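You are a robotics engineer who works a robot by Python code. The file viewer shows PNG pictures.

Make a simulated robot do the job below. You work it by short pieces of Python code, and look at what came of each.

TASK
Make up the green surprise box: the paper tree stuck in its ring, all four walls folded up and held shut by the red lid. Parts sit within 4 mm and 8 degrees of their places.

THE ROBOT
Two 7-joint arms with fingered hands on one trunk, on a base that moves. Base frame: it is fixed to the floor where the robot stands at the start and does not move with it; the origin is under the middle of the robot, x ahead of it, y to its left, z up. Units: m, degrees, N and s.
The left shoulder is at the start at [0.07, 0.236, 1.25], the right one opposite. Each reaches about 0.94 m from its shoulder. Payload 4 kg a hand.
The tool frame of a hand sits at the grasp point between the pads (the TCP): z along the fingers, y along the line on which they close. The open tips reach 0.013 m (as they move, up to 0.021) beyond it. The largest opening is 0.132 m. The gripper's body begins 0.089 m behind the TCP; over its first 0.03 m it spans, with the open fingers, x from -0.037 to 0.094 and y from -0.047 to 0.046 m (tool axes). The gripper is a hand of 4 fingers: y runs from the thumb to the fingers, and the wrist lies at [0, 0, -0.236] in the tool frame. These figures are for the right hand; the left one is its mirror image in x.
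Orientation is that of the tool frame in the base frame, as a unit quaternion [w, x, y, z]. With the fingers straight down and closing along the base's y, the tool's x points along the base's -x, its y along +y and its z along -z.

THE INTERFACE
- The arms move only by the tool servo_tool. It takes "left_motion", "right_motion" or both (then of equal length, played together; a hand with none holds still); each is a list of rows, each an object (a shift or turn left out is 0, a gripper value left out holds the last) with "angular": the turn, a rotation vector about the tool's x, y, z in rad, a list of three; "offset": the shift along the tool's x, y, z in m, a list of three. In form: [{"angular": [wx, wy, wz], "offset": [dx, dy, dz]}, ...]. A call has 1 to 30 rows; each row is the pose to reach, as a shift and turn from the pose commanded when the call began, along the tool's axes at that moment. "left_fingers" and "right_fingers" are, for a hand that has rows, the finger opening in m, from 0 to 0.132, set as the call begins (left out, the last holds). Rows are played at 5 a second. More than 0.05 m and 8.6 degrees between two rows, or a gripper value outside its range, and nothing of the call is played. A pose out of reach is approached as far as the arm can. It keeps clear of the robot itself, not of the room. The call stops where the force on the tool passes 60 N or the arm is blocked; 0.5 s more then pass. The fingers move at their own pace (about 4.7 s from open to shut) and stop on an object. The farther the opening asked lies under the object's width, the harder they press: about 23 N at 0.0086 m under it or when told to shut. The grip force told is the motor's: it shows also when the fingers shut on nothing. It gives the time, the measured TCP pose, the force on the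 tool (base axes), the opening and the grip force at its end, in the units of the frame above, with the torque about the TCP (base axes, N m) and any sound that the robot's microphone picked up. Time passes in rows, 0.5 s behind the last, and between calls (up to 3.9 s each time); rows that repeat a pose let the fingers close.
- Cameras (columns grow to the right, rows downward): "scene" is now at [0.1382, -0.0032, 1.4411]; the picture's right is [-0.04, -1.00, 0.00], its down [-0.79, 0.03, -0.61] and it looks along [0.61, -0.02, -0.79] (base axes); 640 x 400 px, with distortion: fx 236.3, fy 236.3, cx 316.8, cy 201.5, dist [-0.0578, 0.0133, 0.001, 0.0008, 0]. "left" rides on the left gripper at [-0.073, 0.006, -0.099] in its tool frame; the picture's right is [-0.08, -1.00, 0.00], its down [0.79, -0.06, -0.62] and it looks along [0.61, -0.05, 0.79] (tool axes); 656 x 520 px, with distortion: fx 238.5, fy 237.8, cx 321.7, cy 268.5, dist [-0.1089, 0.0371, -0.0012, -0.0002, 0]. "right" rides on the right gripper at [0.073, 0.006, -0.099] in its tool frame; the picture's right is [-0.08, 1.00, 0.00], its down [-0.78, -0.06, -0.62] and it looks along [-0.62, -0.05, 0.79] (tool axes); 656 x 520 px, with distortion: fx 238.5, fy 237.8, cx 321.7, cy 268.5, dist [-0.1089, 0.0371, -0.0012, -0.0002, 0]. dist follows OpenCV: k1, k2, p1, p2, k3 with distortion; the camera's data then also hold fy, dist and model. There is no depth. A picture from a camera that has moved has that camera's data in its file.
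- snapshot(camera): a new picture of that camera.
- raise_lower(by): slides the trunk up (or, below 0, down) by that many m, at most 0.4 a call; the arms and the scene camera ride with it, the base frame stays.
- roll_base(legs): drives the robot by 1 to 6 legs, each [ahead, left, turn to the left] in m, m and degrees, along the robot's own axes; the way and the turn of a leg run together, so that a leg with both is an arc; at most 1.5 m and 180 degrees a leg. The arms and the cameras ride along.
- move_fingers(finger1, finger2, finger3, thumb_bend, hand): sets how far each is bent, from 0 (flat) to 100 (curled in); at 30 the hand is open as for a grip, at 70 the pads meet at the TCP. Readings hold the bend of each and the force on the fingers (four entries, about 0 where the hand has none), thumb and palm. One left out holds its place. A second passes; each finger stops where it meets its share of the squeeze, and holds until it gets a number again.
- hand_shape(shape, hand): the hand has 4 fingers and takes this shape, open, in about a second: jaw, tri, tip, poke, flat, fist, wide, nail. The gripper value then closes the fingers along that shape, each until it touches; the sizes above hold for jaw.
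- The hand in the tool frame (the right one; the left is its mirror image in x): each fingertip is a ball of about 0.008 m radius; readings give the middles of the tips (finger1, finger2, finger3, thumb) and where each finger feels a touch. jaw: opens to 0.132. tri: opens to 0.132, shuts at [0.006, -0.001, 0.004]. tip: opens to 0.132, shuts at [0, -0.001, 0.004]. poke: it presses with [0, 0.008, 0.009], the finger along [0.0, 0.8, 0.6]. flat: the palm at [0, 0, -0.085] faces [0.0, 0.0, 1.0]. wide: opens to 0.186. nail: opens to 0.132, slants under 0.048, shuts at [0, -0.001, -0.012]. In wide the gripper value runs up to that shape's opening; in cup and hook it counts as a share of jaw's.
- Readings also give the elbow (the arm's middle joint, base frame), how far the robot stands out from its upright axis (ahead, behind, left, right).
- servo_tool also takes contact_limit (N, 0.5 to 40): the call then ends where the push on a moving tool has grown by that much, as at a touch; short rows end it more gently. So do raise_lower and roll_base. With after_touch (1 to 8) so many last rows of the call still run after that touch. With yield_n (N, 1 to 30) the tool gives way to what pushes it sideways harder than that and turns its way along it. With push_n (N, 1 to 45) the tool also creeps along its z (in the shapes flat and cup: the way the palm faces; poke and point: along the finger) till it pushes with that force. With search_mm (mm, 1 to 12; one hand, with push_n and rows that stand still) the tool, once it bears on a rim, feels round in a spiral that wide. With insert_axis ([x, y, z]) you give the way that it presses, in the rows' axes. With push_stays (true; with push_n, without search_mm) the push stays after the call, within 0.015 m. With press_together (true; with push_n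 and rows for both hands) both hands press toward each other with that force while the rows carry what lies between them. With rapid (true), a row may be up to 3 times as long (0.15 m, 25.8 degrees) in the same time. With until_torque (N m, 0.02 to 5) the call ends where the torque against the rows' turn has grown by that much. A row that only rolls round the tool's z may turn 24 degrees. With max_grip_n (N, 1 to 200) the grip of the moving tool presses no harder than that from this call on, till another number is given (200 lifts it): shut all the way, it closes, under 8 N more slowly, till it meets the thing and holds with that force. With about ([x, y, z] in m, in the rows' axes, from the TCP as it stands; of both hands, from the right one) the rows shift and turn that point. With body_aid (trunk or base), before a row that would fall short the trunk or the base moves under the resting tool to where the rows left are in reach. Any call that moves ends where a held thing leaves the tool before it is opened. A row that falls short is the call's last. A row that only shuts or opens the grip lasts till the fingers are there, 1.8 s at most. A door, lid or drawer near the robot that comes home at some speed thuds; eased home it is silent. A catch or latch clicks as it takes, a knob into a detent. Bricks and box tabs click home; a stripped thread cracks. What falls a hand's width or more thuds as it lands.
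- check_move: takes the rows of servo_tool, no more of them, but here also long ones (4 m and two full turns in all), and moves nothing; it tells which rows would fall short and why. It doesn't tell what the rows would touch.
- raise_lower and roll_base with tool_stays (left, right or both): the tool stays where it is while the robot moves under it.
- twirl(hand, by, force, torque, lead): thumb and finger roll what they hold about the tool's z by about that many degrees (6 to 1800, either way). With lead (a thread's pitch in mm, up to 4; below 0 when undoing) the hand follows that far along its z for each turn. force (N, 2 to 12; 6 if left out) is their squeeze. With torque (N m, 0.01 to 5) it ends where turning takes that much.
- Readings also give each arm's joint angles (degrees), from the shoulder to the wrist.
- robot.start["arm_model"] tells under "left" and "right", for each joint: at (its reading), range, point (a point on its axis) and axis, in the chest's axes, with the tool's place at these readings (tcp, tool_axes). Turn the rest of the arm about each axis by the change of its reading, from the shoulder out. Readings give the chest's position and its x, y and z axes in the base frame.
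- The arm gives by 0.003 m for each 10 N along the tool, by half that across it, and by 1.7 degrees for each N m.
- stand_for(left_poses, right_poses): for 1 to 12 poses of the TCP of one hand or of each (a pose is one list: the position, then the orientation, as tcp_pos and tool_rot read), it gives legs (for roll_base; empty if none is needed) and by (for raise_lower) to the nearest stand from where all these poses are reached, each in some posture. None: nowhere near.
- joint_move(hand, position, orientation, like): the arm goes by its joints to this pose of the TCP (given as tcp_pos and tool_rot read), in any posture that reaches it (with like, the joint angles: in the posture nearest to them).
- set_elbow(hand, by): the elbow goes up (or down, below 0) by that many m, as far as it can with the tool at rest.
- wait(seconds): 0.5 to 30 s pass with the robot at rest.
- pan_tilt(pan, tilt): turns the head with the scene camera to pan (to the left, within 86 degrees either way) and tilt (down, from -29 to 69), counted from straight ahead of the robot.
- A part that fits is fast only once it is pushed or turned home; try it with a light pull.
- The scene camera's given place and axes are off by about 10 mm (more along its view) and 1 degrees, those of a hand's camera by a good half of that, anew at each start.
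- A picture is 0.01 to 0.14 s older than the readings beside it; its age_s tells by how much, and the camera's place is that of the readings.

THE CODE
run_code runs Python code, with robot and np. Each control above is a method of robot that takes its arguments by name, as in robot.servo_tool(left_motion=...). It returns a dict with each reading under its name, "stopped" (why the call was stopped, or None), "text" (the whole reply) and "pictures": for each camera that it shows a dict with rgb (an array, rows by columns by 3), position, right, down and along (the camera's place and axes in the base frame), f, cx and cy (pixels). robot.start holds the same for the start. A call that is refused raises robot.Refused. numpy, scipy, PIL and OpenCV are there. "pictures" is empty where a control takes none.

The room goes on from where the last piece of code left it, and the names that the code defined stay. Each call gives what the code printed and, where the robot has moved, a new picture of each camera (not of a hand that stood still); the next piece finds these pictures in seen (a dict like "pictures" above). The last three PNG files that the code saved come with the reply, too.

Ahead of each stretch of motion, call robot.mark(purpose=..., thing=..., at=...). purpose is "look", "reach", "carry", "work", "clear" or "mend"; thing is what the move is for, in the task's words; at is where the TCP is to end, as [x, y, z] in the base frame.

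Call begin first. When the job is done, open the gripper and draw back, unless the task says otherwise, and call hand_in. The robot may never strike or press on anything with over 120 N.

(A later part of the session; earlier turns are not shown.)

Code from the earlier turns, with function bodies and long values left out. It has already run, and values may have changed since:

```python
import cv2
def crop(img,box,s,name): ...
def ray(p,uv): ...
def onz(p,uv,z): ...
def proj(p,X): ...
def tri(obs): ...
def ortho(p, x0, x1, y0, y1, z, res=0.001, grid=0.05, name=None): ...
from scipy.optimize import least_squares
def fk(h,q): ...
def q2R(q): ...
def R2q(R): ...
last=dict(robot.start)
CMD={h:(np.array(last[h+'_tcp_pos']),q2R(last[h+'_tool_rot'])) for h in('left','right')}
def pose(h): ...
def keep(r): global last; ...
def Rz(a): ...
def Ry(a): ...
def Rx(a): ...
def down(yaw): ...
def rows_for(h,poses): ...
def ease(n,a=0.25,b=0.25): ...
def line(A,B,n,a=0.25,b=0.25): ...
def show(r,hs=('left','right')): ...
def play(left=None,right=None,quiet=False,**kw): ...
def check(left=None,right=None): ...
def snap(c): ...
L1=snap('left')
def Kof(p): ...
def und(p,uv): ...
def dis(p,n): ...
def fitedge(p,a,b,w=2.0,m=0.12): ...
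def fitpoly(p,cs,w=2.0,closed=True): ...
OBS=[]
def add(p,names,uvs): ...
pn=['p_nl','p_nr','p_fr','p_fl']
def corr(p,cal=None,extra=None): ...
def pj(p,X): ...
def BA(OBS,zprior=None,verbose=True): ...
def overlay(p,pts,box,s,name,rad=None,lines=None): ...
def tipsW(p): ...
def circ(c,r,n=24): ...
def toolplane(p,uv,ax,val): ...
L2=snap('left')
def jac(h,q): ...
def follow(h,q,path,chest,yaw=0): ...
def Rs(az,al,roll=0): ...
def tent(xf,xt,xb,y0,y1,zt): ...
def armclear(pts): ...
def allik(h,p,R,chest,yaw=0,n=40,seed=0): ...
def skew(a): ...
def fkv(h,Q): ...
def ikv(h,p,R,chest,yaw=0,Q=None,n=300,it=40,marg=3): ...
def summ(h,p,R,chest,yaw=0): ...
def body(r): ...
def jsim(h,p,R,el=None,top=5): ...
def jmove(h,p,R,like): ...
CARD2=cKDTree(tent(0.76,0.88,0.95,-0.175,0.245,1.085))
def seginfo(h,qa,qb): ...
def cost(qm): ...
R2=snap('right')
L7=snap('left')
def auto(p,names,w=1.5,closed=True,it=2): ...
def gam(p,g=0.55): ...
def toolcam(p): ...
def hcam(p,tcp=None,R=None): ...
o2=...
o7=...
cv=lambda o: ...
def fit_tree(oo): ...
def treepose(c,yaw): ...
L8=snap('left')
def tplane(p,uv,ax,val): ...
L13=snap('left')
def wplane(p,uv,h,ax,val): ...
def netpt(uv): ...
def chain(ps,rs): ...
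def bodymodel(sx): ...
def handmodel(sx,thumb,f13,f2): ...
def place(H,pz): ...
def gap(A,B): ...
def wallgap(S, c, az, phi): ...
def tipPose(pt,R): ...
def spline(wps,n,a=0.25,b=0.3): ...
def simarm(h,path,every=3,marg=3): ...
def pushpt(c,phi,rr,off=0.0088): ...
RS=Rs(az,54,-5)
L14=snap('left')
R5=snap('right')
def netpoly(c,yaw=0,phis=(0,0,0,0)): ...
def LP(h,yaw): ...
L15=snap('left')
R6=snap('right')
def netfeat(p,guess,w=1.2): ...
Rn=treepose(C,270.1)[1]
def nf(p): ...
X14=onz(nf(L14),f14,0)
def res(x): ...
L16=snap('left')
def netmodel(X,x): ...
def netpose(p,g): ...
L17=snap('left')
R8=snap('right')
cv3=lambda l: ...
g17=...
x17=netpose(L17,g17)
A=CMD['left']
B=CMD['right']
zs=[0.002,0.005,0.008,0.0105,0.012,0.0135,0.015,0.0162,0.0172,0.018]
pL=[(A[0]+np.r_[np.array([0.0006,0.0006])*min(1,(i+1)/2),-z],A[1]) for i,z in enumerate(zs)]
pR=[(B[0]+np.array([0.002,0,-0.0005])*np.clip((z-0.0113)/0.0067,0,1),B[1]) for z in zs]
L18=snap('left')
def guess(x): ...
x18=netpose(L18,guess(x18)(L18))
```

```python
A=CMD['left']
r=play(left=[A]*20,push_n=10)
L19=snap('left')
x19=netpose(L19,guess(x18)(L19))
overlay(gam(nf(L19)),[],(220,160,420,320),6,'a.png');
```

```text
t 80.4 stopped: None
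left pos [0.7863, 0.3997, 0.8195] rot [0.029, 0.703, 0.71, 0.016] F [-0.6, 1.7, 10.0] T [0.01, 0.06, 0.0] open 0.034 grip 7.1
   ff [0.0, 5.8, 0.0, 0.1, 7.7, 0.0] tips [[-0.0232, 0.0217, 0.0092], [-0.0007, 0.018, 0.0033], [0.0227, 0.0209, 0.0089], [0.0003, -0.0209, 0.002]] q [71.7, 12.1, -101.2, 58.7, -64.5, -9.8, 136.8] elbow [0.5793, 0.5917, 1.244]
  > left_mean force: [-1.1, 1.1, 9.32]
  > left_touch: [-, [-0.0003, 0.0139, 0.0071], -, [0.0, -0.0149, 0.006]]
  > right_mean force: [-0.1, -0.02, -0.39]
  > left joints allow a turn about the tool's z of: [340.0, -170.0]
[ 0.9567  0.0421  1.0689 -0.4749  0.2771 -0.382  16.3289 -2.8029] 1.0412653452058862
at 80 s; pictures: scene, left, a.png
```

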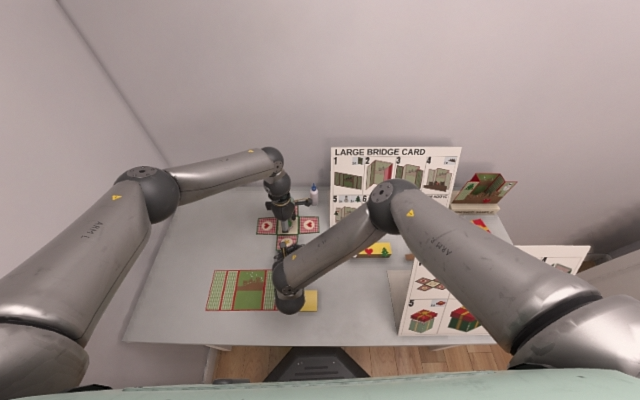

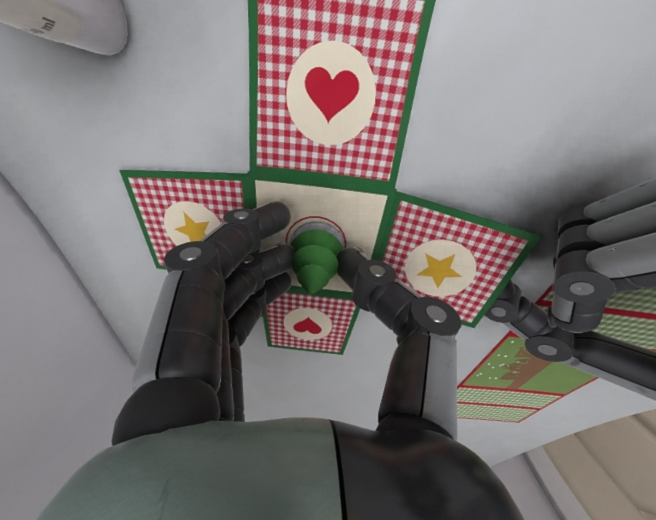

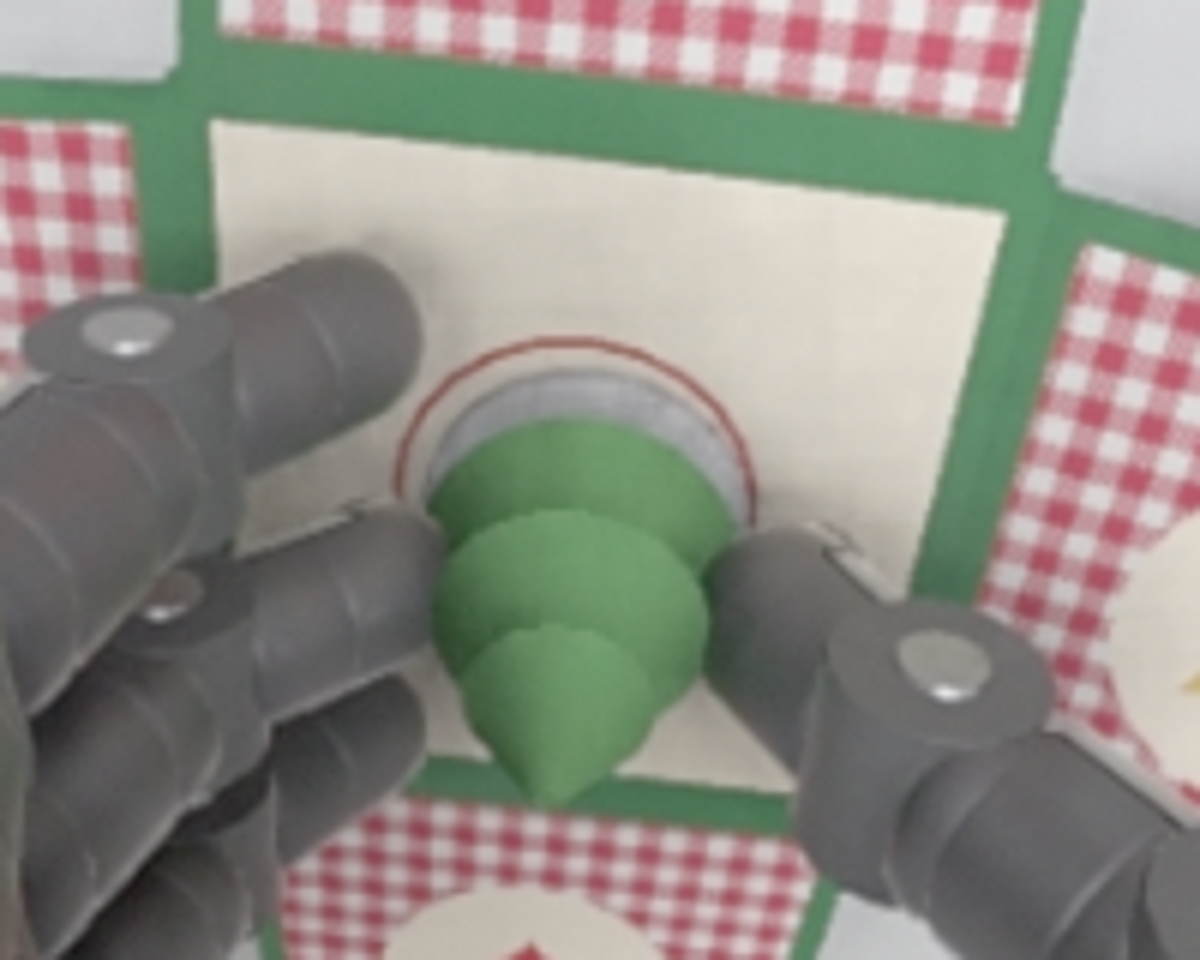

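```python
ZD=0.7998
Cn=np.array([0.7868,0.3995,ZD])
print(CMD['right'][0]+CMD['right'][1]@[0,0.002,0.0035],pose('right')[0]-CMD['right'][0])
robot.mark(purpose='work',thing='first wall of the box',at=[0.708,0.40,0.855])
phs=17+(62-17)*ease(11,0.3,0.35)
pR=[tipPose(pushpt(Cn,p,0.069-0.004*np.clip((p-35)/27,0,1),0.008),RS) for p in phs]
check(right=pR)
r=play(right=pR,contact_limit=2.0);show(r,['left'])
L20=snap('left');R10=snap('right')
overlay(gam(nf(L20)),[],(200,130,656,460),3,'a.png',lines=[netmodel(l,np.r_[x19[:6],62]) for l in netpoly(np.zeros(3))]);
```

```text
[0.678 0.398 0.811] [0.0005 0.0013 0.0021]
every row is in reach
right fingertips at the last pose, as now bent (base frame): [[0.696, 0.391, 0.896], [0.683, 0.387, 0.877], [0.67, 0.383, 0.859], [0.71, 0.402, 0.855]]
t 84.4 stopped: stopped in row 11 (right hand): the force on the tool changed by as much as was asked; the commanded pose now lies on the row's line, as far along as the tool got
right pos [0.7073, 0.4002, 0.8554] rot [-0.015, 0.885, 0.104, 0.453] F [-0.2, 0.0, 0.0] T [-0.01, -0.01, 0.0] open 0.0 grip 0.1
   ff [0.0, 0.0, 0.1, 0.1, 0.1, 0.0] tips [[0.0227, 0.0115, -0.0333], [-0.0001, 0.0111, -0.0327], [-0.0227, 0.0108, -0.0329], [0.0001, -0.0009, 0.0038]] q [73.3, -6.7, -128.1, 89.0, -47.2, -69.9, -102.4] elbow [0.5751, 0.1415, 1.2403]
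  > left_touch: [-, [-0.0012, 0.0115, 0.0058], -, [0.0005, -0.0148, 0.0067]]
  > right joints allow a turn about the tool's z of: [360.0, -100.0]
t 84.4 stopped: stopped in row 11 (right hand): the force on the tool changed by as much as was asked; the commanded pose now lies on the row's line, as far along as the tool got
left pos [0.7864, 0.3996, 0.8207] rot [0.029, 0.703, 0.71, 0.016] F [0.1, -0.7, 2.0] T [0.04, 0.02, -0.02] open 0.0332 grip 3.9
   ff [0.1, 3.9, 0.1, 0.0, 3.9, 0.1] tips [[-0.0231, 0.0212, 0.0098], [-0.0005, 0.0183, 0.0048], [0.0228, 0.02, 0.0085], [0.0003, -0.0209, 0.002]] q [71.9, 12.4, -101.0, 59.2, -64.9, -9.9, 137.1] elbow [0.5825, 0.5946, 1.2416]
  > left_touch: [-, [-0.0012, 0.0115, 0.0058], -, [0.0005, -0.0148, 0.0067]]
  > right joints allow a turn about the tool's z of: [360.0, -100.0]
at 84 s; pictures: scene, right, a.png
```

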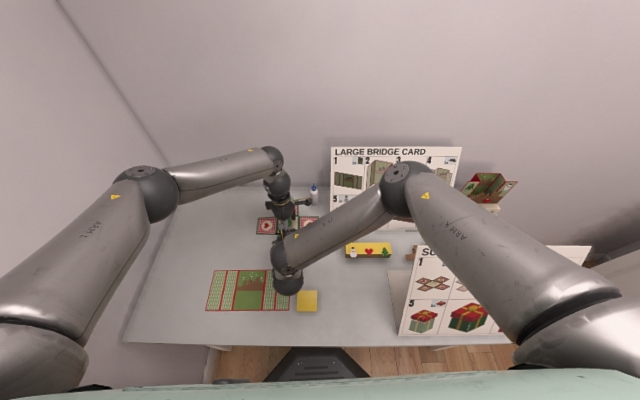

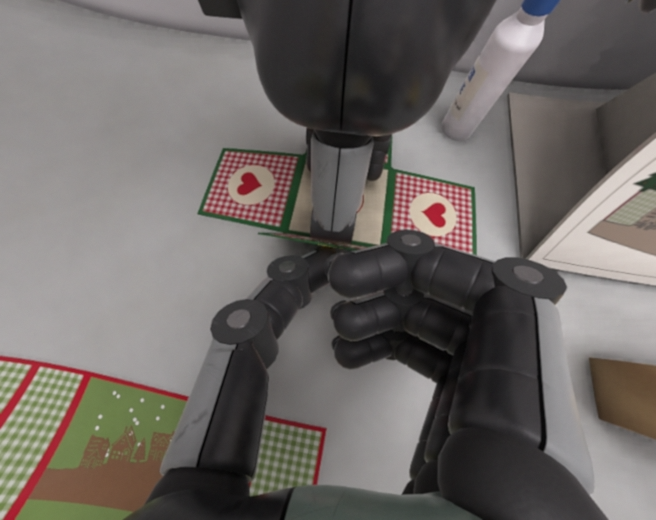

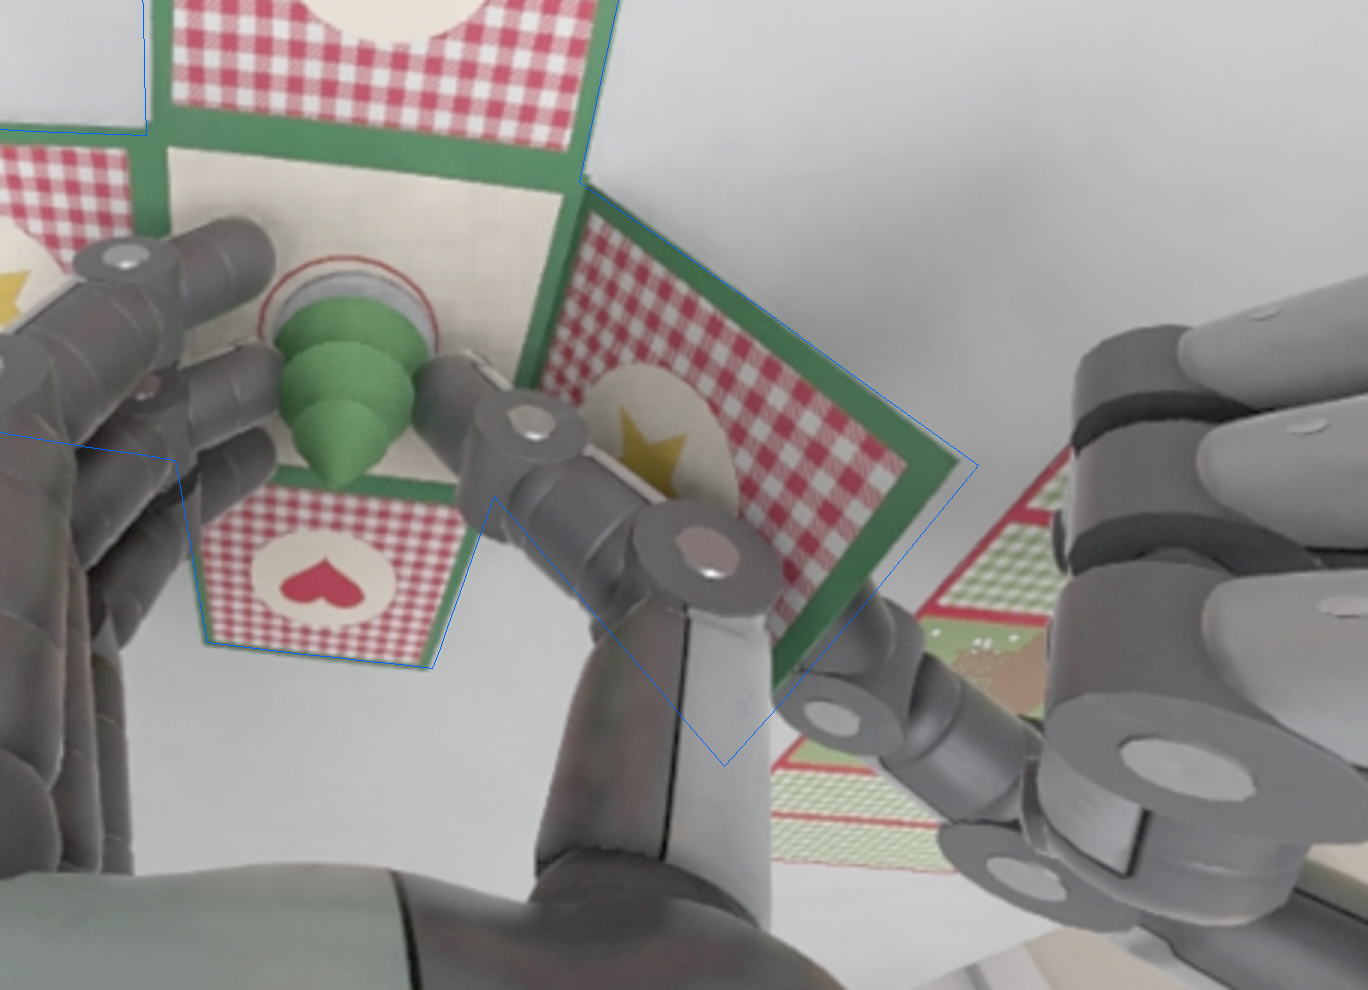

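```python
robot.mark(purpose='reach',thing='second wall of the box',at=[0.645,0.40,0.818])
pw=tipPose([0.648,0.399,ZD+0.018],RS)
r=play(right=spline([CMD['right'],tipPose([0.672,0.399,ZD+0.04],RS),pw],8,0.3,0.4))
L21=snap('left');R11=snap('right')
overlay(gam(nf(L21)),[],(200,130,656,460),3,'a.png',lines=[netmodel(netpoly(np.zeros(3))[0],np.r_[x19[:6],a]) for a in(30,40,50,60)]);
```

```text
t 86.3 stopped: None
right pos [0.6442, 0.4005, 0.8199] rot [-0.017, 0.885, 0.109, 0.452] F [-1.5, -0.7, 0.1] T [0.01, 0.01, -0.01] open 0.0 grip 0.0
   ff [0.0, 0.1, 0.0, 0.1, 0.0, 0.0] tips [[0.0227, 0.0115, -0.0333], [-0.0001, 0.0111, -0.0327], [-0.0227, 0.0108, -0.0329], [0.0001, -0.0009, 0.0038]] q [65.3, -8.1, -129.7, 89.2, -49.3, -78.0, -100.0] elbow [0.5546, 0.1518, 1.1993]
  > left_touch: [-, [-0.0013, 0.0118, 0.0069], -, [0.0002, -0.0153, 0.0059]]
  > right joints allow a turn about the tool's z of: [360.0, -60.0]
at 86 s; pictures: scene, right, a.png
```

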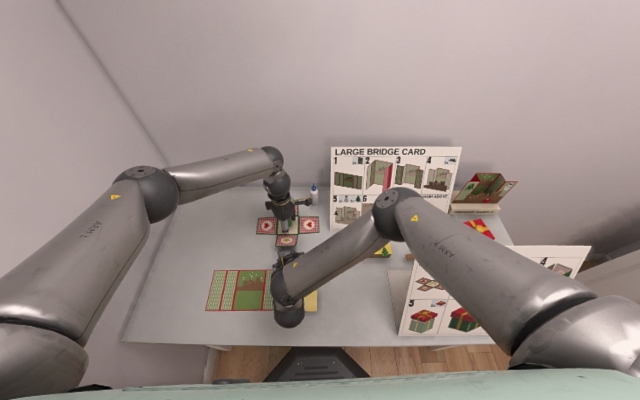

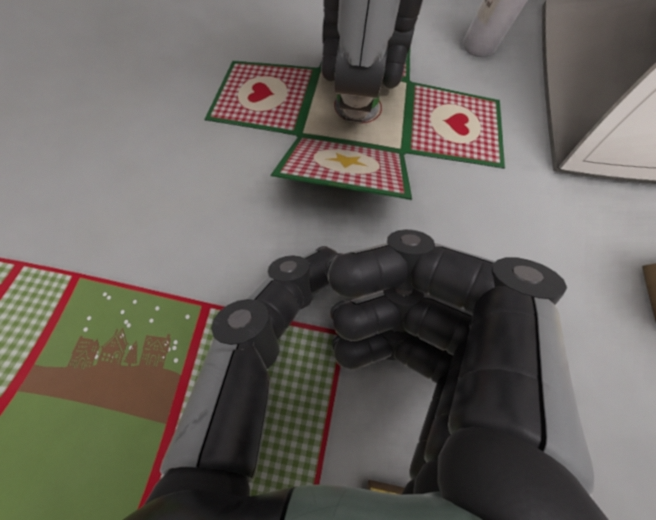

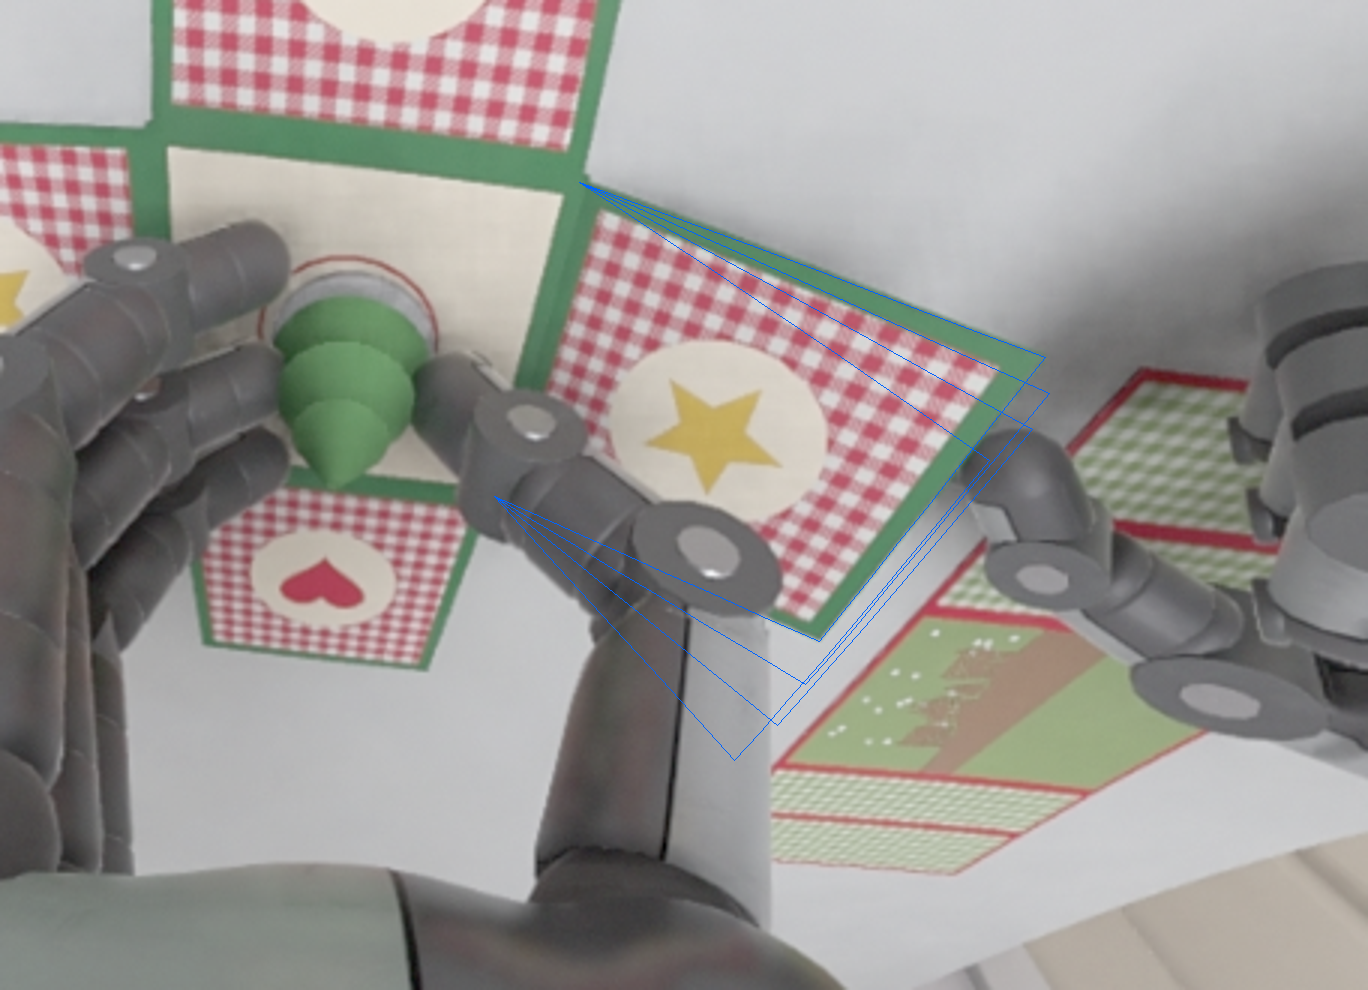

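```python
def shiftof(a,b,box):
    A=cv2.cvtColor(a['rgb'],cv2.COLOR_RGB2GRAY)[box[1]:box[3],box[0]:box[2]].astype(np.float32);B=cv2.cvtColor(b['rgb'],cv2.COLOR_RGB2GRAY)[box[1]:box[3],box[0]:box[2]].astype(np.float32)
    cc,W=cv2.findTransformECC(A,B,np.eye(2,3,dtype=np.float32),cv2.MOTION_TRANSLATION,(3,100,1e-6),None,1);return np.round([W[0,2],W[1,2],cc],2)
for a,b in[(L13,L14),(L14,L15),(L15,L16),(L16,L17),(L17,L18),(L18,L21)]:
    print(a['t'],b['t'],'tree',shiftof(a,b,(296,226,338,275)),'thumb',shiftof(a,b,(365,262,388,280)),'f2',shiftof(a,b,(238,253,256,264)))
crop(gam(L21,0.45)['rgb'],(500,240,656,380),8,'a.png')
crop(gam(R11,0.45)['rgb'],(250,225,430,375),7,'b.png')
crop(gam(L8,0.45)['rgb'],(220,225,400,305),8,'c.png')
```

```text
59.9 68.5 tree [-0.19  0.07  0.99] thumb [-0.04  0.02  1.  ] f2 [ 0.11 -0.02  0.99]
68.5 71.5 tree [-0.26 -0.12  0.98] thumb [-0.29 -0.02  0.98] f2 [-0.21 -0.01  0.98]
71.5 72.6 tree [0.06 0.01 0.99] thumb [-0.05  0.02  0.99] f2 [-0.07 -0.01  0.99]
72.6 74.1 tree [ 0.04 -0.02  0.99] thumb [ 0.03 -0.05  0.99] f2 [ 0.14 -0.15  0.94]
74.1 76.2 tree [ 0.02 -0.02  0.98] thumb [-0.06  0.04  0.98] f2 [-0.03  0.17  0.95]
76.2 86.3 tree [0.66 0.57 0.98] thumb [1.57 0.45 0.94] f2 [-1.17 -0.15  0.7 ]
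at 86 s; pictures: a.png, b.png, c.png
```

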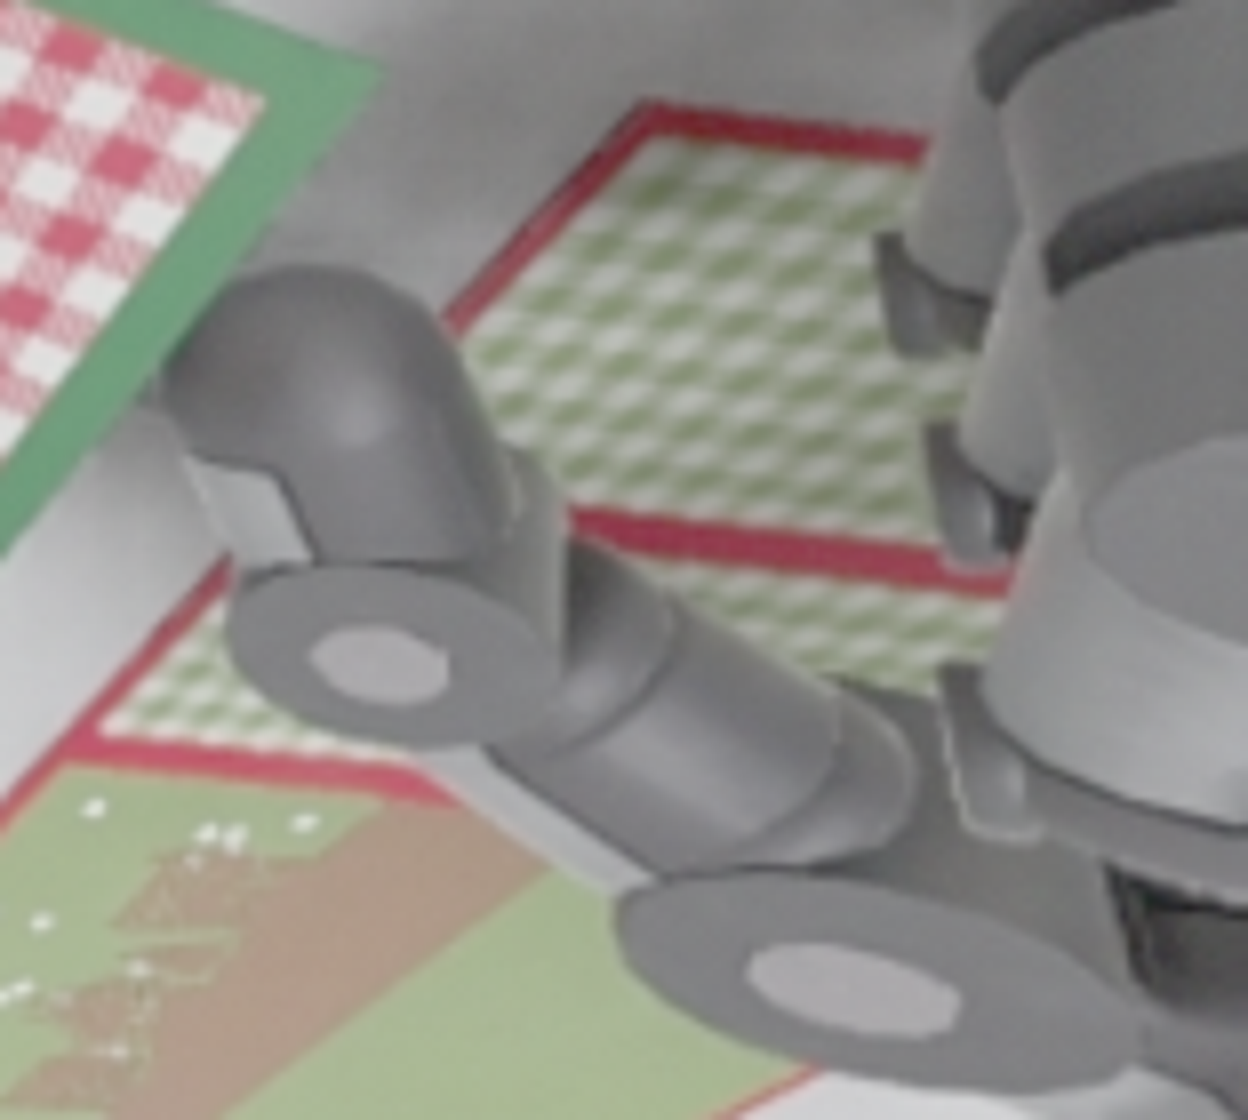

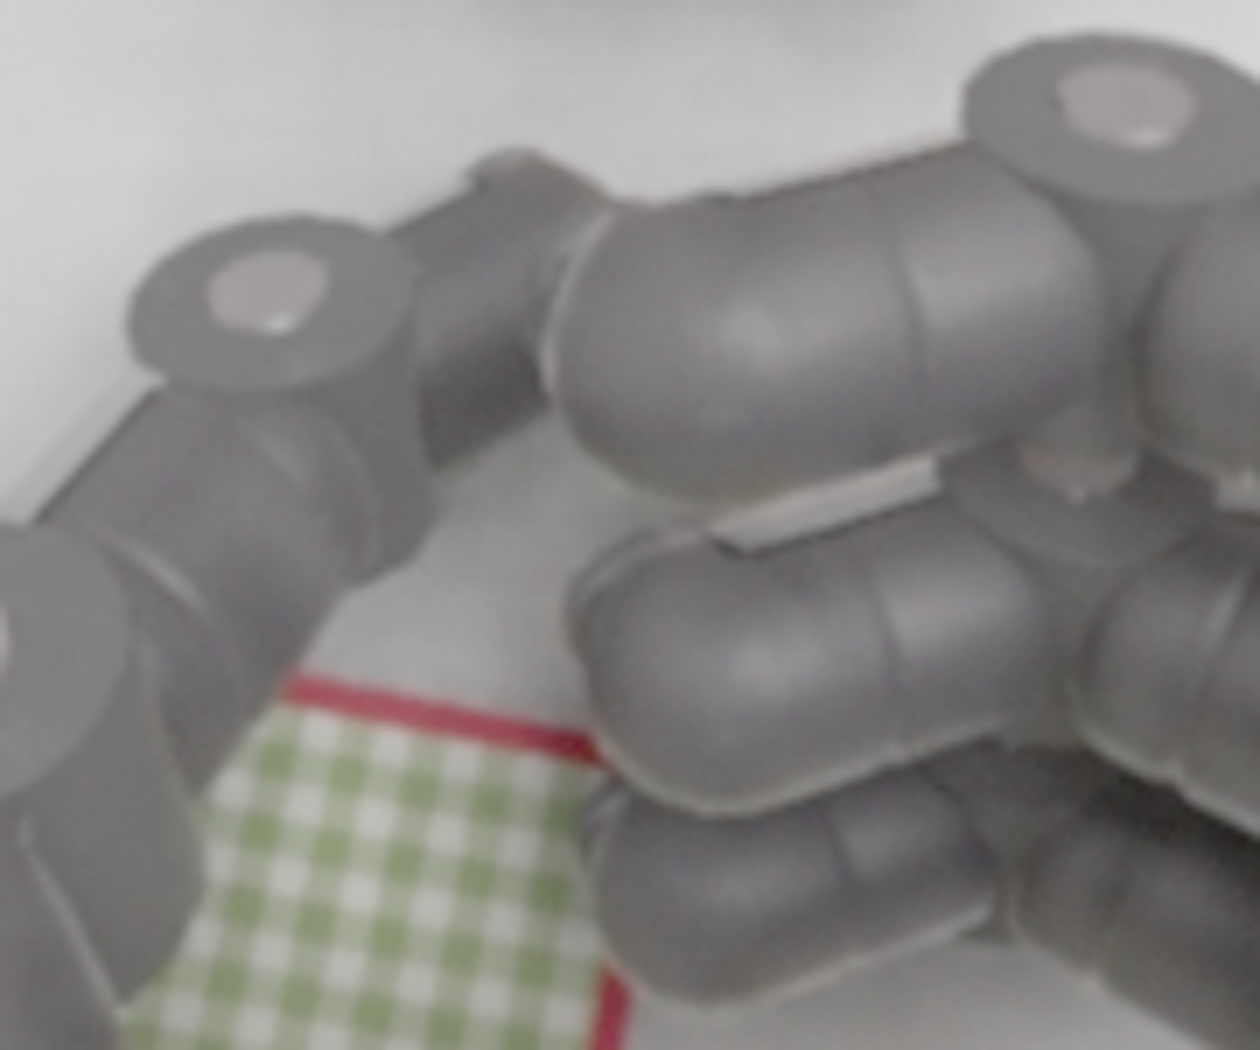

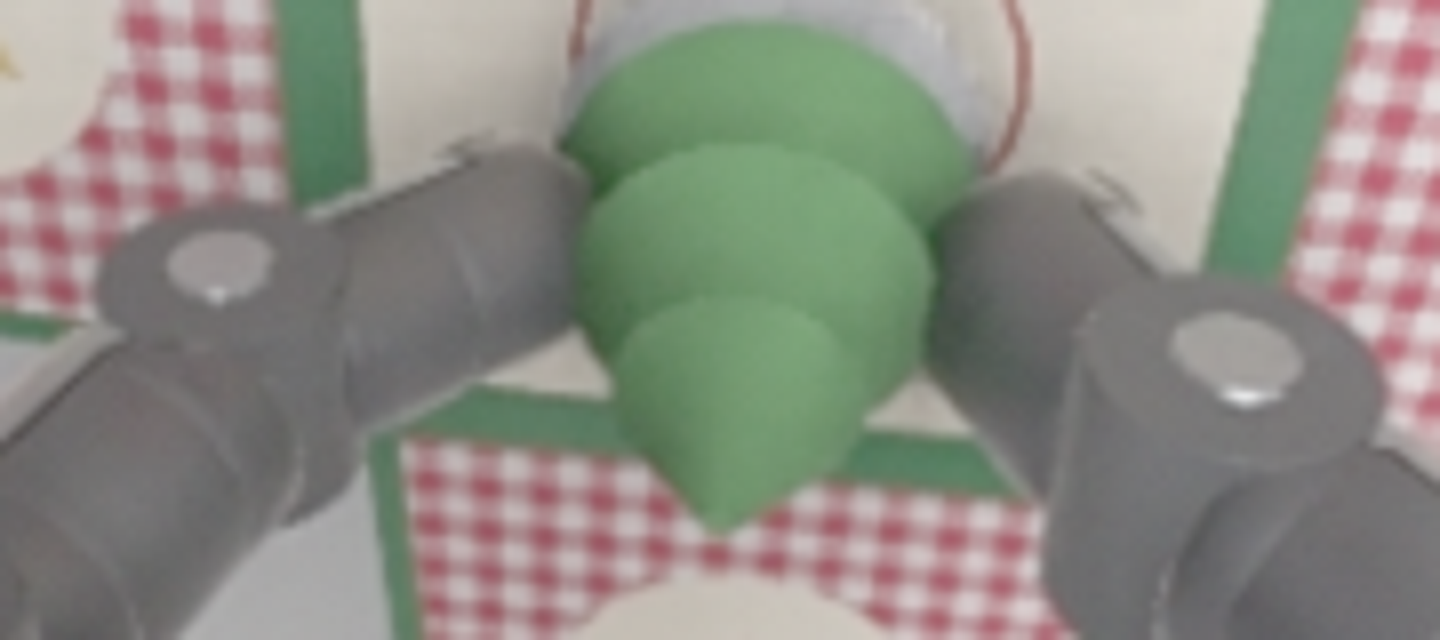

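```python
robot.mark(purpose='work',thing='paper tree',at=[0.786,0.40,0.829])
print(CMD['left'][0],pose('left')[0])
CMD['left']=(np.array([0.7862,0.3998,0.8200]),Rn)
A=CMD['left'];B=(A[0]+[0,0,0.008],A[1])
r=play(left=line(A,B,5,0.5,0.2));print(last['left_bend'])
L22=snap('left');R12=snap('right')
x22=netpose(L22,guess(np.array([1,0,0.5,0,0,-0.4,30,0]))(L22))
overlay(gam(nf(L22)),[],(100,100,560,380),3,'a.png',lines=[netmodel(l,x22) for l in netpoly(np.zeros(3))]);
```

```text
[0.7863 0.3997 0.8195] [0.7863 0.3997 0.8206]
t 87.7 stopped: None
left pos [0.786, 0.3997, 0.8276] rot [0.029, 0.704, 0.71, 0.017] F [-0.4, -0.2, -0.1] T [0.01, -0.04, 0.01] open 0.0311 grip 3.3
   ff [0.0, 3.4, 0.0, 0.0, 3.3, 0.1] tips [[-0.023, 0.0183, 0.0073], [-0.0005, 0.0183, 0.0048], [0.0229, 0.0181, 0.0072], [0.0003, -0.0209, 0.002]] q [72.5, 12.8, -100.6, 60.2, -65.7, -10.1, 137.7] elbow [0.5846, 0.5959, 1.2486]
  > left_touch: [-, [-0.0017, 0.0118, 0.0056], -, [0.0003, -0.0136, 0.0045]]
  > left joints allow a turn about the tool's z of: [340.0, -190.0]
[63.0, 64.0, 63.0, 62.0]
[ 0.7797 -0.2179  0.3745  0.2361 -0.5664 -0.6278 30.4575 -0.7312] 0.6148318277473663
at 88 s; pictures: scene, left, a.png
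```

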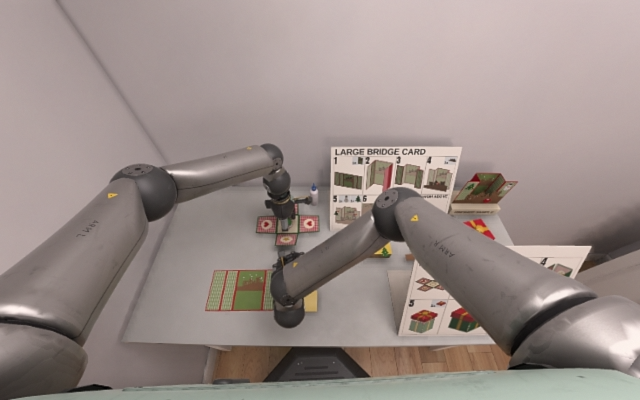

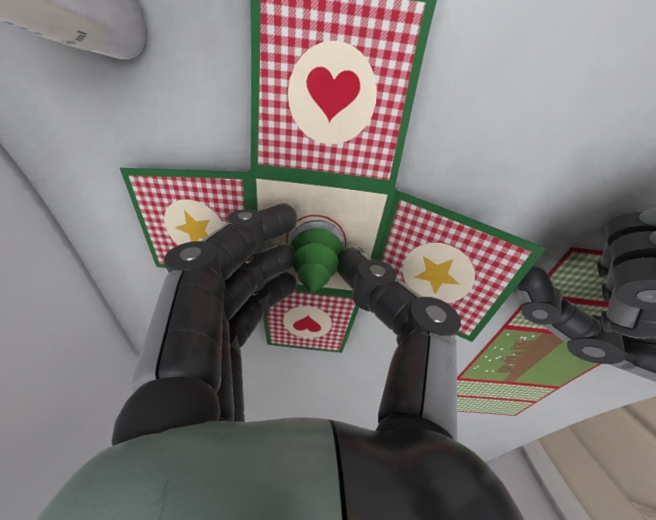

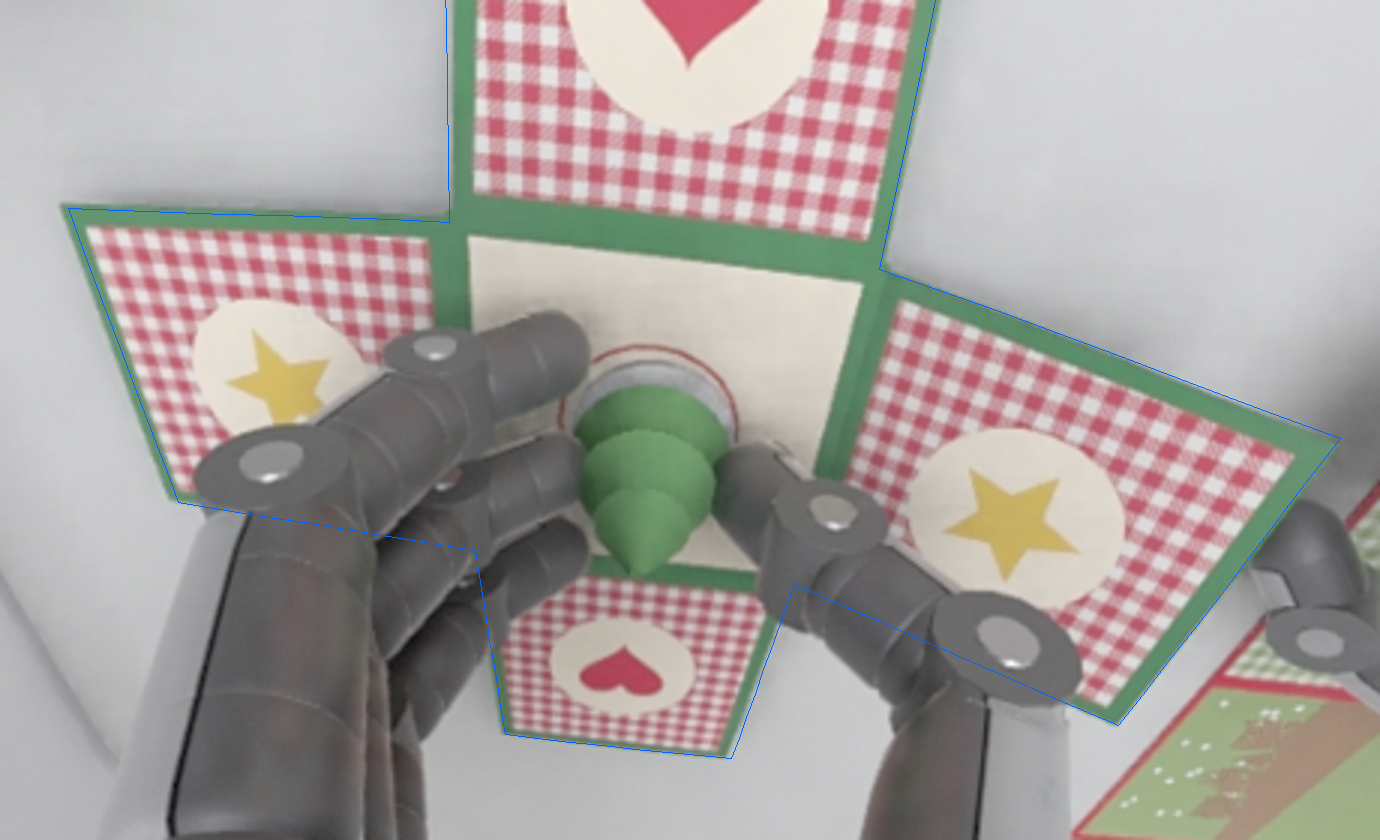

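```python
def corner(p,name,a,c,b,w=1.3):
    q=fitpoly(p,[a,c,b],w,False);add(p,[name],q)
corner(R5,'b_fr',(296,314),(339,321),(337,345),2)
corner(R6,'b_fr',(272,376),(339,386.5),(325,480))
corner(R10,'b_fr',(268,417),(326,428),(316,480))
corner(R11,'m_ln',(297,134.5),(204.5,120),(233,61));corner(R11,'m_lf',(204.5,120),(233,61),(315,66.5))
corner(R11,'m_rn',(408,154),(505.5,167.5),(500.5,99));corner(R11,'m_rf',(505.5,167.5),(500.5,99),(412,82))
corner(R10,'m_ln',(262,228),(197.5,214),(223,148));corner(R10,'m_lf',(197.5,214),(223,148),(300,153))
corner(R10,'m_rf',(477,250),(475.5,186),(395,168))
q=fitpoly(L21,guess(x22)(L21)[2],1.3,False);add(L21,['m_lf','m_ln'],q)
corner(L21,'b_fr',(616,255),(580.5,252),(557,277))
OBS[:]=[o for o in OBS if o[0] is not R5]
PT=BA(OBS,zprior=('n',0.8008,0.0006))
print({k:v for k,v in PT.items() if k[0] in'mb'})
tc=toolcam(L7);cT=np.mean([PT[n] for n in pn],0);c2=corr(L2);TM=[]
for i,o in enumerate(o2):
    if i<4: TM.append(least_squares(lambda x:np.linalg.norm((onz(c2,cv(o),cT[2]+x[0])-cT)[:,:2],axis=1)-x[1],[0.01*i,0.015],x_scale=0.001).x)
    else: TM.append([least_squares(lambda x:(onz(c2,cv(o),cT[2]+x[0])-cT)[0,:2],[0.045],x_scale=0.001).x[0],0])
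print(np.array(TM));xt=fit_tree(o7)
overlay(hcam(L1),tipsW(L1),(180,180,450,330),5,'a.png',0.008)
overlay(hcam(R2),tipsW(R2),(140,180,540,330),3.5,'b.png',0.008);
```

```text
right 68.5 ['b_fr'] [[337.3, 320.7]]
right 71.5 ['b_fr'] [[339.1, 387.8]]
right 84.4 ['b_fr'] [[326.1, 427.6]]
right 86.3 ['m_ln'] [[203.6, 119.9]]
right 86.3 ['m_lf'] [[232.3, 60.2]]
right 86.3 ['m_rn'] [[504.7, 168.3]]
right 86.3 ['m_rf'] [[499.6, 99.8]]
right 84.4 ['m_ln'] [[196.8, 213.9]]
right 84.4 ['m_lf'] [[222.5, 147.4]]
right 84.4 ['m_rf'] [[474.5, 186.8]]
left 86.3 ['m_lf', 'm_ln'] [[267.2, 344.8], [342.2, 353.0]]
left 86.3 ['b_fr'] [[579.4, 251.9]]
rms 0.5635510656757361
{'left': array([ 0.004 ,  0.0003, -0.0112,  0.0008,  0.0058, -0.0019]), 'right': array([-0.0028, -0.0027,  0.0004,  0.0052,  0.0016, -0.0059]), 'scene': array([-0.001 , -0.0044, -0.001 , -0.0101,  0.0028,  0.0024])}
[0.0005 0.0007 0.0006 0.0015 0.0017 0.0014 0.0005 0.0007 0.0009 0.0022
 0.0016 0.0016 0.0024 0.0026 0.0018 0.0029 0.0029 0.0022]
{'b': np.float64(0.8010552803327949), 'm': np.float64(0.8023593415857466), 'n': np.float64(0.8006369548133467), 'p': np.float64(0.8086891766006736)} [0.0007 0.001  0.0006 0.0008]
{'b_fl': array([0.6211, 0.6394, 0.8011]), 'b_fr': array([0.6163, 0.3848, 0.8011]), 'b_nl': array([0.4941, 0.6418, 0.8011]), 'b_nr': array([0.4892, 0.3873, 0.8011]), 'm_lf': array([0.8228, 0.514 , 0.8024]), 'm_ln': array([0.7525, 0.515 , 0.8024]), 'm_rf': array([0.8198, 0.2838, 0.8024]), 'm_rn': array([0.7489, 0.2853, 0.8024])}
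[[0.0011 0.017 ]
 [0.009  0.0157]
 [0.0204 0.0126]
 [0.032  0.0082]
 [0.0451 0.    ]]
[-0.0006 -0.0013  0.02   -0.0154  0.0662] 0.19605774207933577
at 88 s; pictures: a.png, b.png
```

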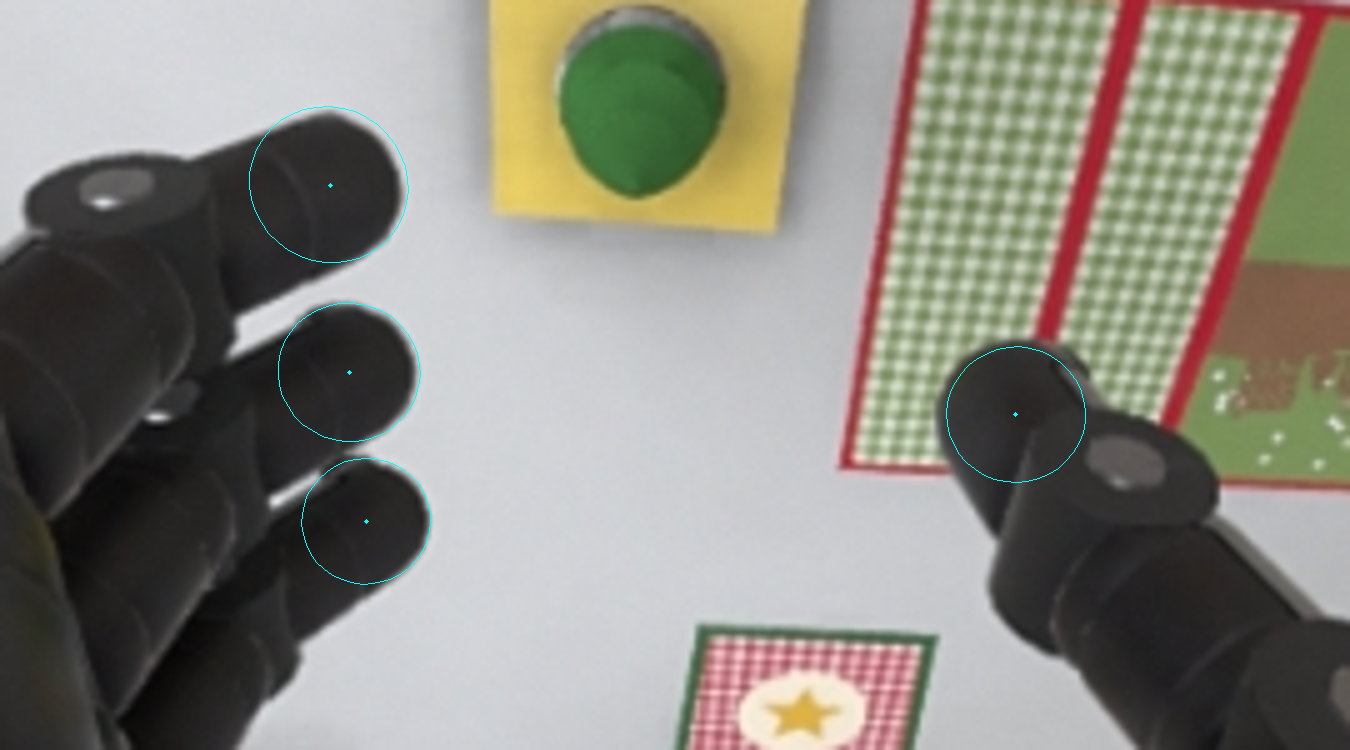

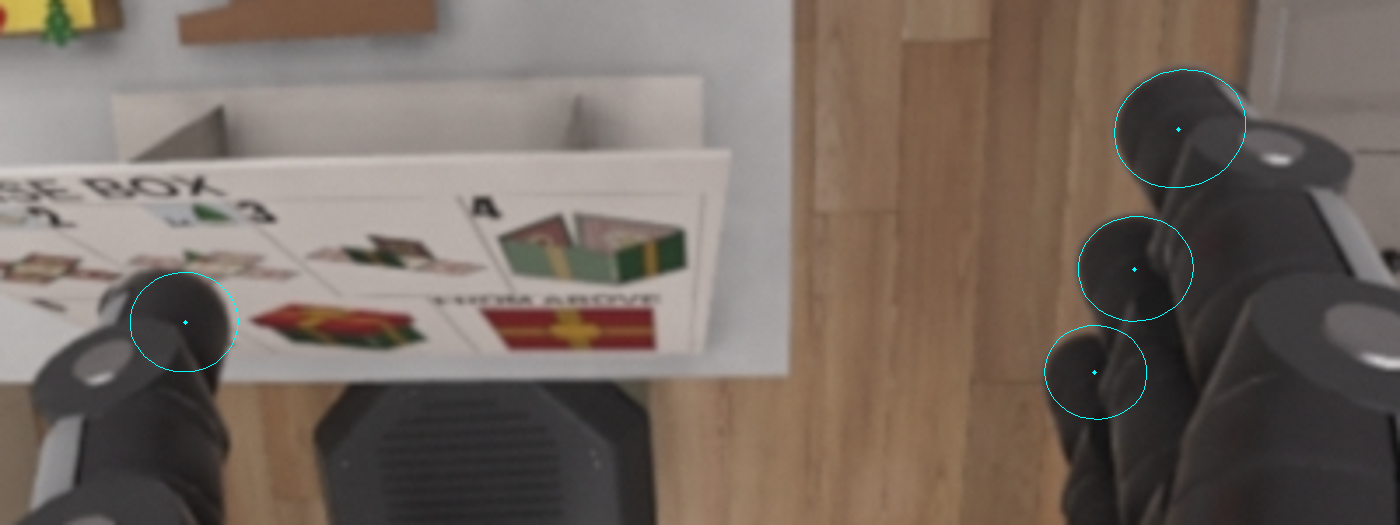

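```python
bT=np.array([-0.0006,-0.0013,0.020]);ZN=0.801
print('L grip',[tplane(L8,uv,0,x).round(3)[1:] for uv,x in[((435,313),-0.011),((376,270),-0.010),((200,300),-0.011),((247,259),-0.010),((130,265),-0.033),((148,219),-0.032)]])
print('L 48',[tplane(L2,uv,0,x).round(3)[1:] for uv,x in[((452,319),-0.011),((396,271),-0.010),((180,305),-0.011),((224,258),-0.010),((99,274),-0.033),((90,231),-0.032)]])
print('R open',[tplane(R2,uv,0,x).round(3)[1:] for uv,x in[((159,339),0.011),((168,285),0.010),((534,276),0.033),((505,222),0.032)]])
HRo=handmodel(1,[(-0.054,-0.047),(-0.068,-0.015),(-0.0755,0.004)],[(0.057,-0.049),(0.069,-0.018),(0.074,0.005)],[(0.057,-0.049),(0.069,-0.018),(0.074,0.005)])
HLt=handmodel(-1,[(-0.058,-0.045),(-0.042,-0.014),(-0.031,0.003)],[(0.069,-0.057),(0.088,-0.028),(0.10,-0.01)],[(0.058,-0.045),(0.044,-0.013),(0.029,0.005)])
TH=np.array([0,-0.0755,0.004])
def thumbPose(pt,R): return (np.array(pt)-R@TH,R)
Cw=np.array([0.775,0.425,ZN])
RS2=Rs(0,56,-11)
S=place(HRo,thumbPose([0,0,0],RS2));print('lowest',(S[:,2]-S[:,3]).min())
def holdpose(c,yaw,h=0.0,dx=0.015,lean=6):
    R=Ry(lean)@down(yaw)@Rx(-1.8);return (c+[dx,0,0.008+h]-R@np.array([0,-0.001,0.004]),R)
for yaw in(180,0):
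    hp=holdpose(Cw,yaw);SL=place(HLt,hp);print(yaw,'tips',(hp[0]+np.array([[0,-0.031,0.003],[0,0.029,0.005]])@hp[1].T-Cw))
    for ph,rr in[(30,0.06),(60,0.055),(90,0.045),(110,0.04),(120,0.04),(125,0.04)]:
        SR=place(HRo,thumbPose(pushpt(Cw,ph,rr,0.0085),RS2))
        print(ph,'hands',gap(SL,SR).round(3),'wall-left',wallgap(SL,Cw,180,ph).min().round(4),'wall-right',wallgap(SR,Cw,180,ph).min().round(4),'card2',(CARD2.query(SR[:,:3])[0]-SR[:,3]).min().round(3),'ymin',(SR[:,1]-SR[:,3]).min().round(3))
st=[thumbPose([0.655,0.425,ZN+0.03],RS2)]+[thumbPose(pushpt(Cw,ph,rr,0.0085),RS2) for ph,rr in[(28,0.06),(60,0.055),(90,0.045),(110,0.04),(120,0.04),(125,0.04)]]
simarm('right',st,1)
check(left=[holdpose(Cw,180)]*7,right=st)
```

```text
L grip [array([-0.05 , -0.045]), array([-0.03 , -0.017]), array([ 0.044, -0.044]), array([ 0.033, -0.014]), array([ 0.058, -0.052]), array([ 0.072, -0.02 ])]
L 48 [array([-0.056, -0.047]), array([-0.041, -0.016]), array([ 0.051, -0.048]), array([ 0.044, -0.015]), array([ 0.065, -0.057]), array([ 0.087, -0.032])]
R open [array([-0.059, -0.05 ]), array([-0.072, -0.019]), array([ 0.057, -0.051]), array([ 0.07 , -0.019])]
lowest -0.008
180 tips [[ 0.015   0.03    0.0081]
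 [ 0.015  -0.03    0.0079]]
30 hands 0.064 wall-left 0.0466 wall-right -0.0033 card2 0.076 ymin 0.266
60 hands 0.049 wall-left 0.0466 wall-right 0.0005 card2 0.065 ymin 0.266
90 hands 0.032 wall-left 0.0308 wall-right 0.0005 card2 0.046 ymin 0.266
110 hands 0.029 wall-left 0.0124 wall-right 0.0005 card2 0.036 ymin 0.266
120 hands 0.025 wall-left 0.013 wall-right 0.0005 card2 0.031 ymin 0.266
125 hands 0.023 wall-left 0.0101 wall-right 0.0005 card2 0.029 ymin 0.266
0 tips [[ 0.015  -0.03    0.0081]
 [ 0.015   0.03    0.0079]]
30 hands 0.099 wall-left 0.0466 wall-right -0.0033 card2 0.076 ymin 0.266
60 hands 0.079 wall-left 0.0466 wall-right 0.0005 card2 0.065 ymin 0.266
90 hands 0.06 wall-left 0.0308 wall-right 0.0005 card2 0.046 ymin 0.266
110 hands 0.048 wall-left 0.0124 wall-right 0.0005 card2 0.036 ymin 0.266
120 hands 0.043 wall-left 0.013 wall-right 0.0005 card2 0.031 ymin 0.266
125 hands 0.04 wall-left 0.0101 wall-right 0.0005 card2 0.029 ymin 0.266
0 [0.66  0.351 0.845] [  58.    2. -115.   92.  -63.  -89. -103.] [0.54 0.1  1.16] (-0.0, 0.254) arm-arm 0.25
1 [0.684 0.351 0.836] [  63.   -2. -122.   88.  -59.  -82. -100.] [0.56 0.11 1.19] (0.03, 0.23) arm-arm 0.25
2 [0.706 0.351 0.859] [  66.   -1. -120.   89.  -60.  -79. -101.] [0.57 0.11 1.2 ] (0.042, 0.219) arm-arm 0.22
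3 [0.732 0.351 0.86 ] [  70.   -3. -124.   87.  -55.  -74. -102.] [0.58 0.12 1.23] (0.063, 0.197) arm-arm 0.2
4 [0.746 0.351 0.856] [  72.   -4. -127.   85.  -52.  -70. -103.] [0.58 0.12 1.23] (0.073, 0.184) arm-arm 0.2
5 [0.753 0.351 0.854] [  73.   -4. -128.   83.  -50.  -69. -103.] [0.58 0.13 1.24] (0.077, 0.178) arm-arm 0.19
6 [0.757 0.351 0.853] [  73.   -5. -129.   83.  -49.  -68. -103.] [0.58 0.13 1.24] (0.079, 0.175) arm-arm 0.19
every row is in reach
left fingertips at the last pose, as now bent (base frame): [[0.767, 0.405, 0.809], [0.79, 0.405, 0.809], [0.812, 0.405, 0.804], [0.79, 0.444, 0.81]]
right fingertips at the last pose, as now bent (base frame): [[0.743, 0.346, 0.893], [0.73, 0.341, 0.874], [0.717, 0.337, 0.855], [0.759, 0.352, 0.852]]
at 88 s; pictures: scene
```

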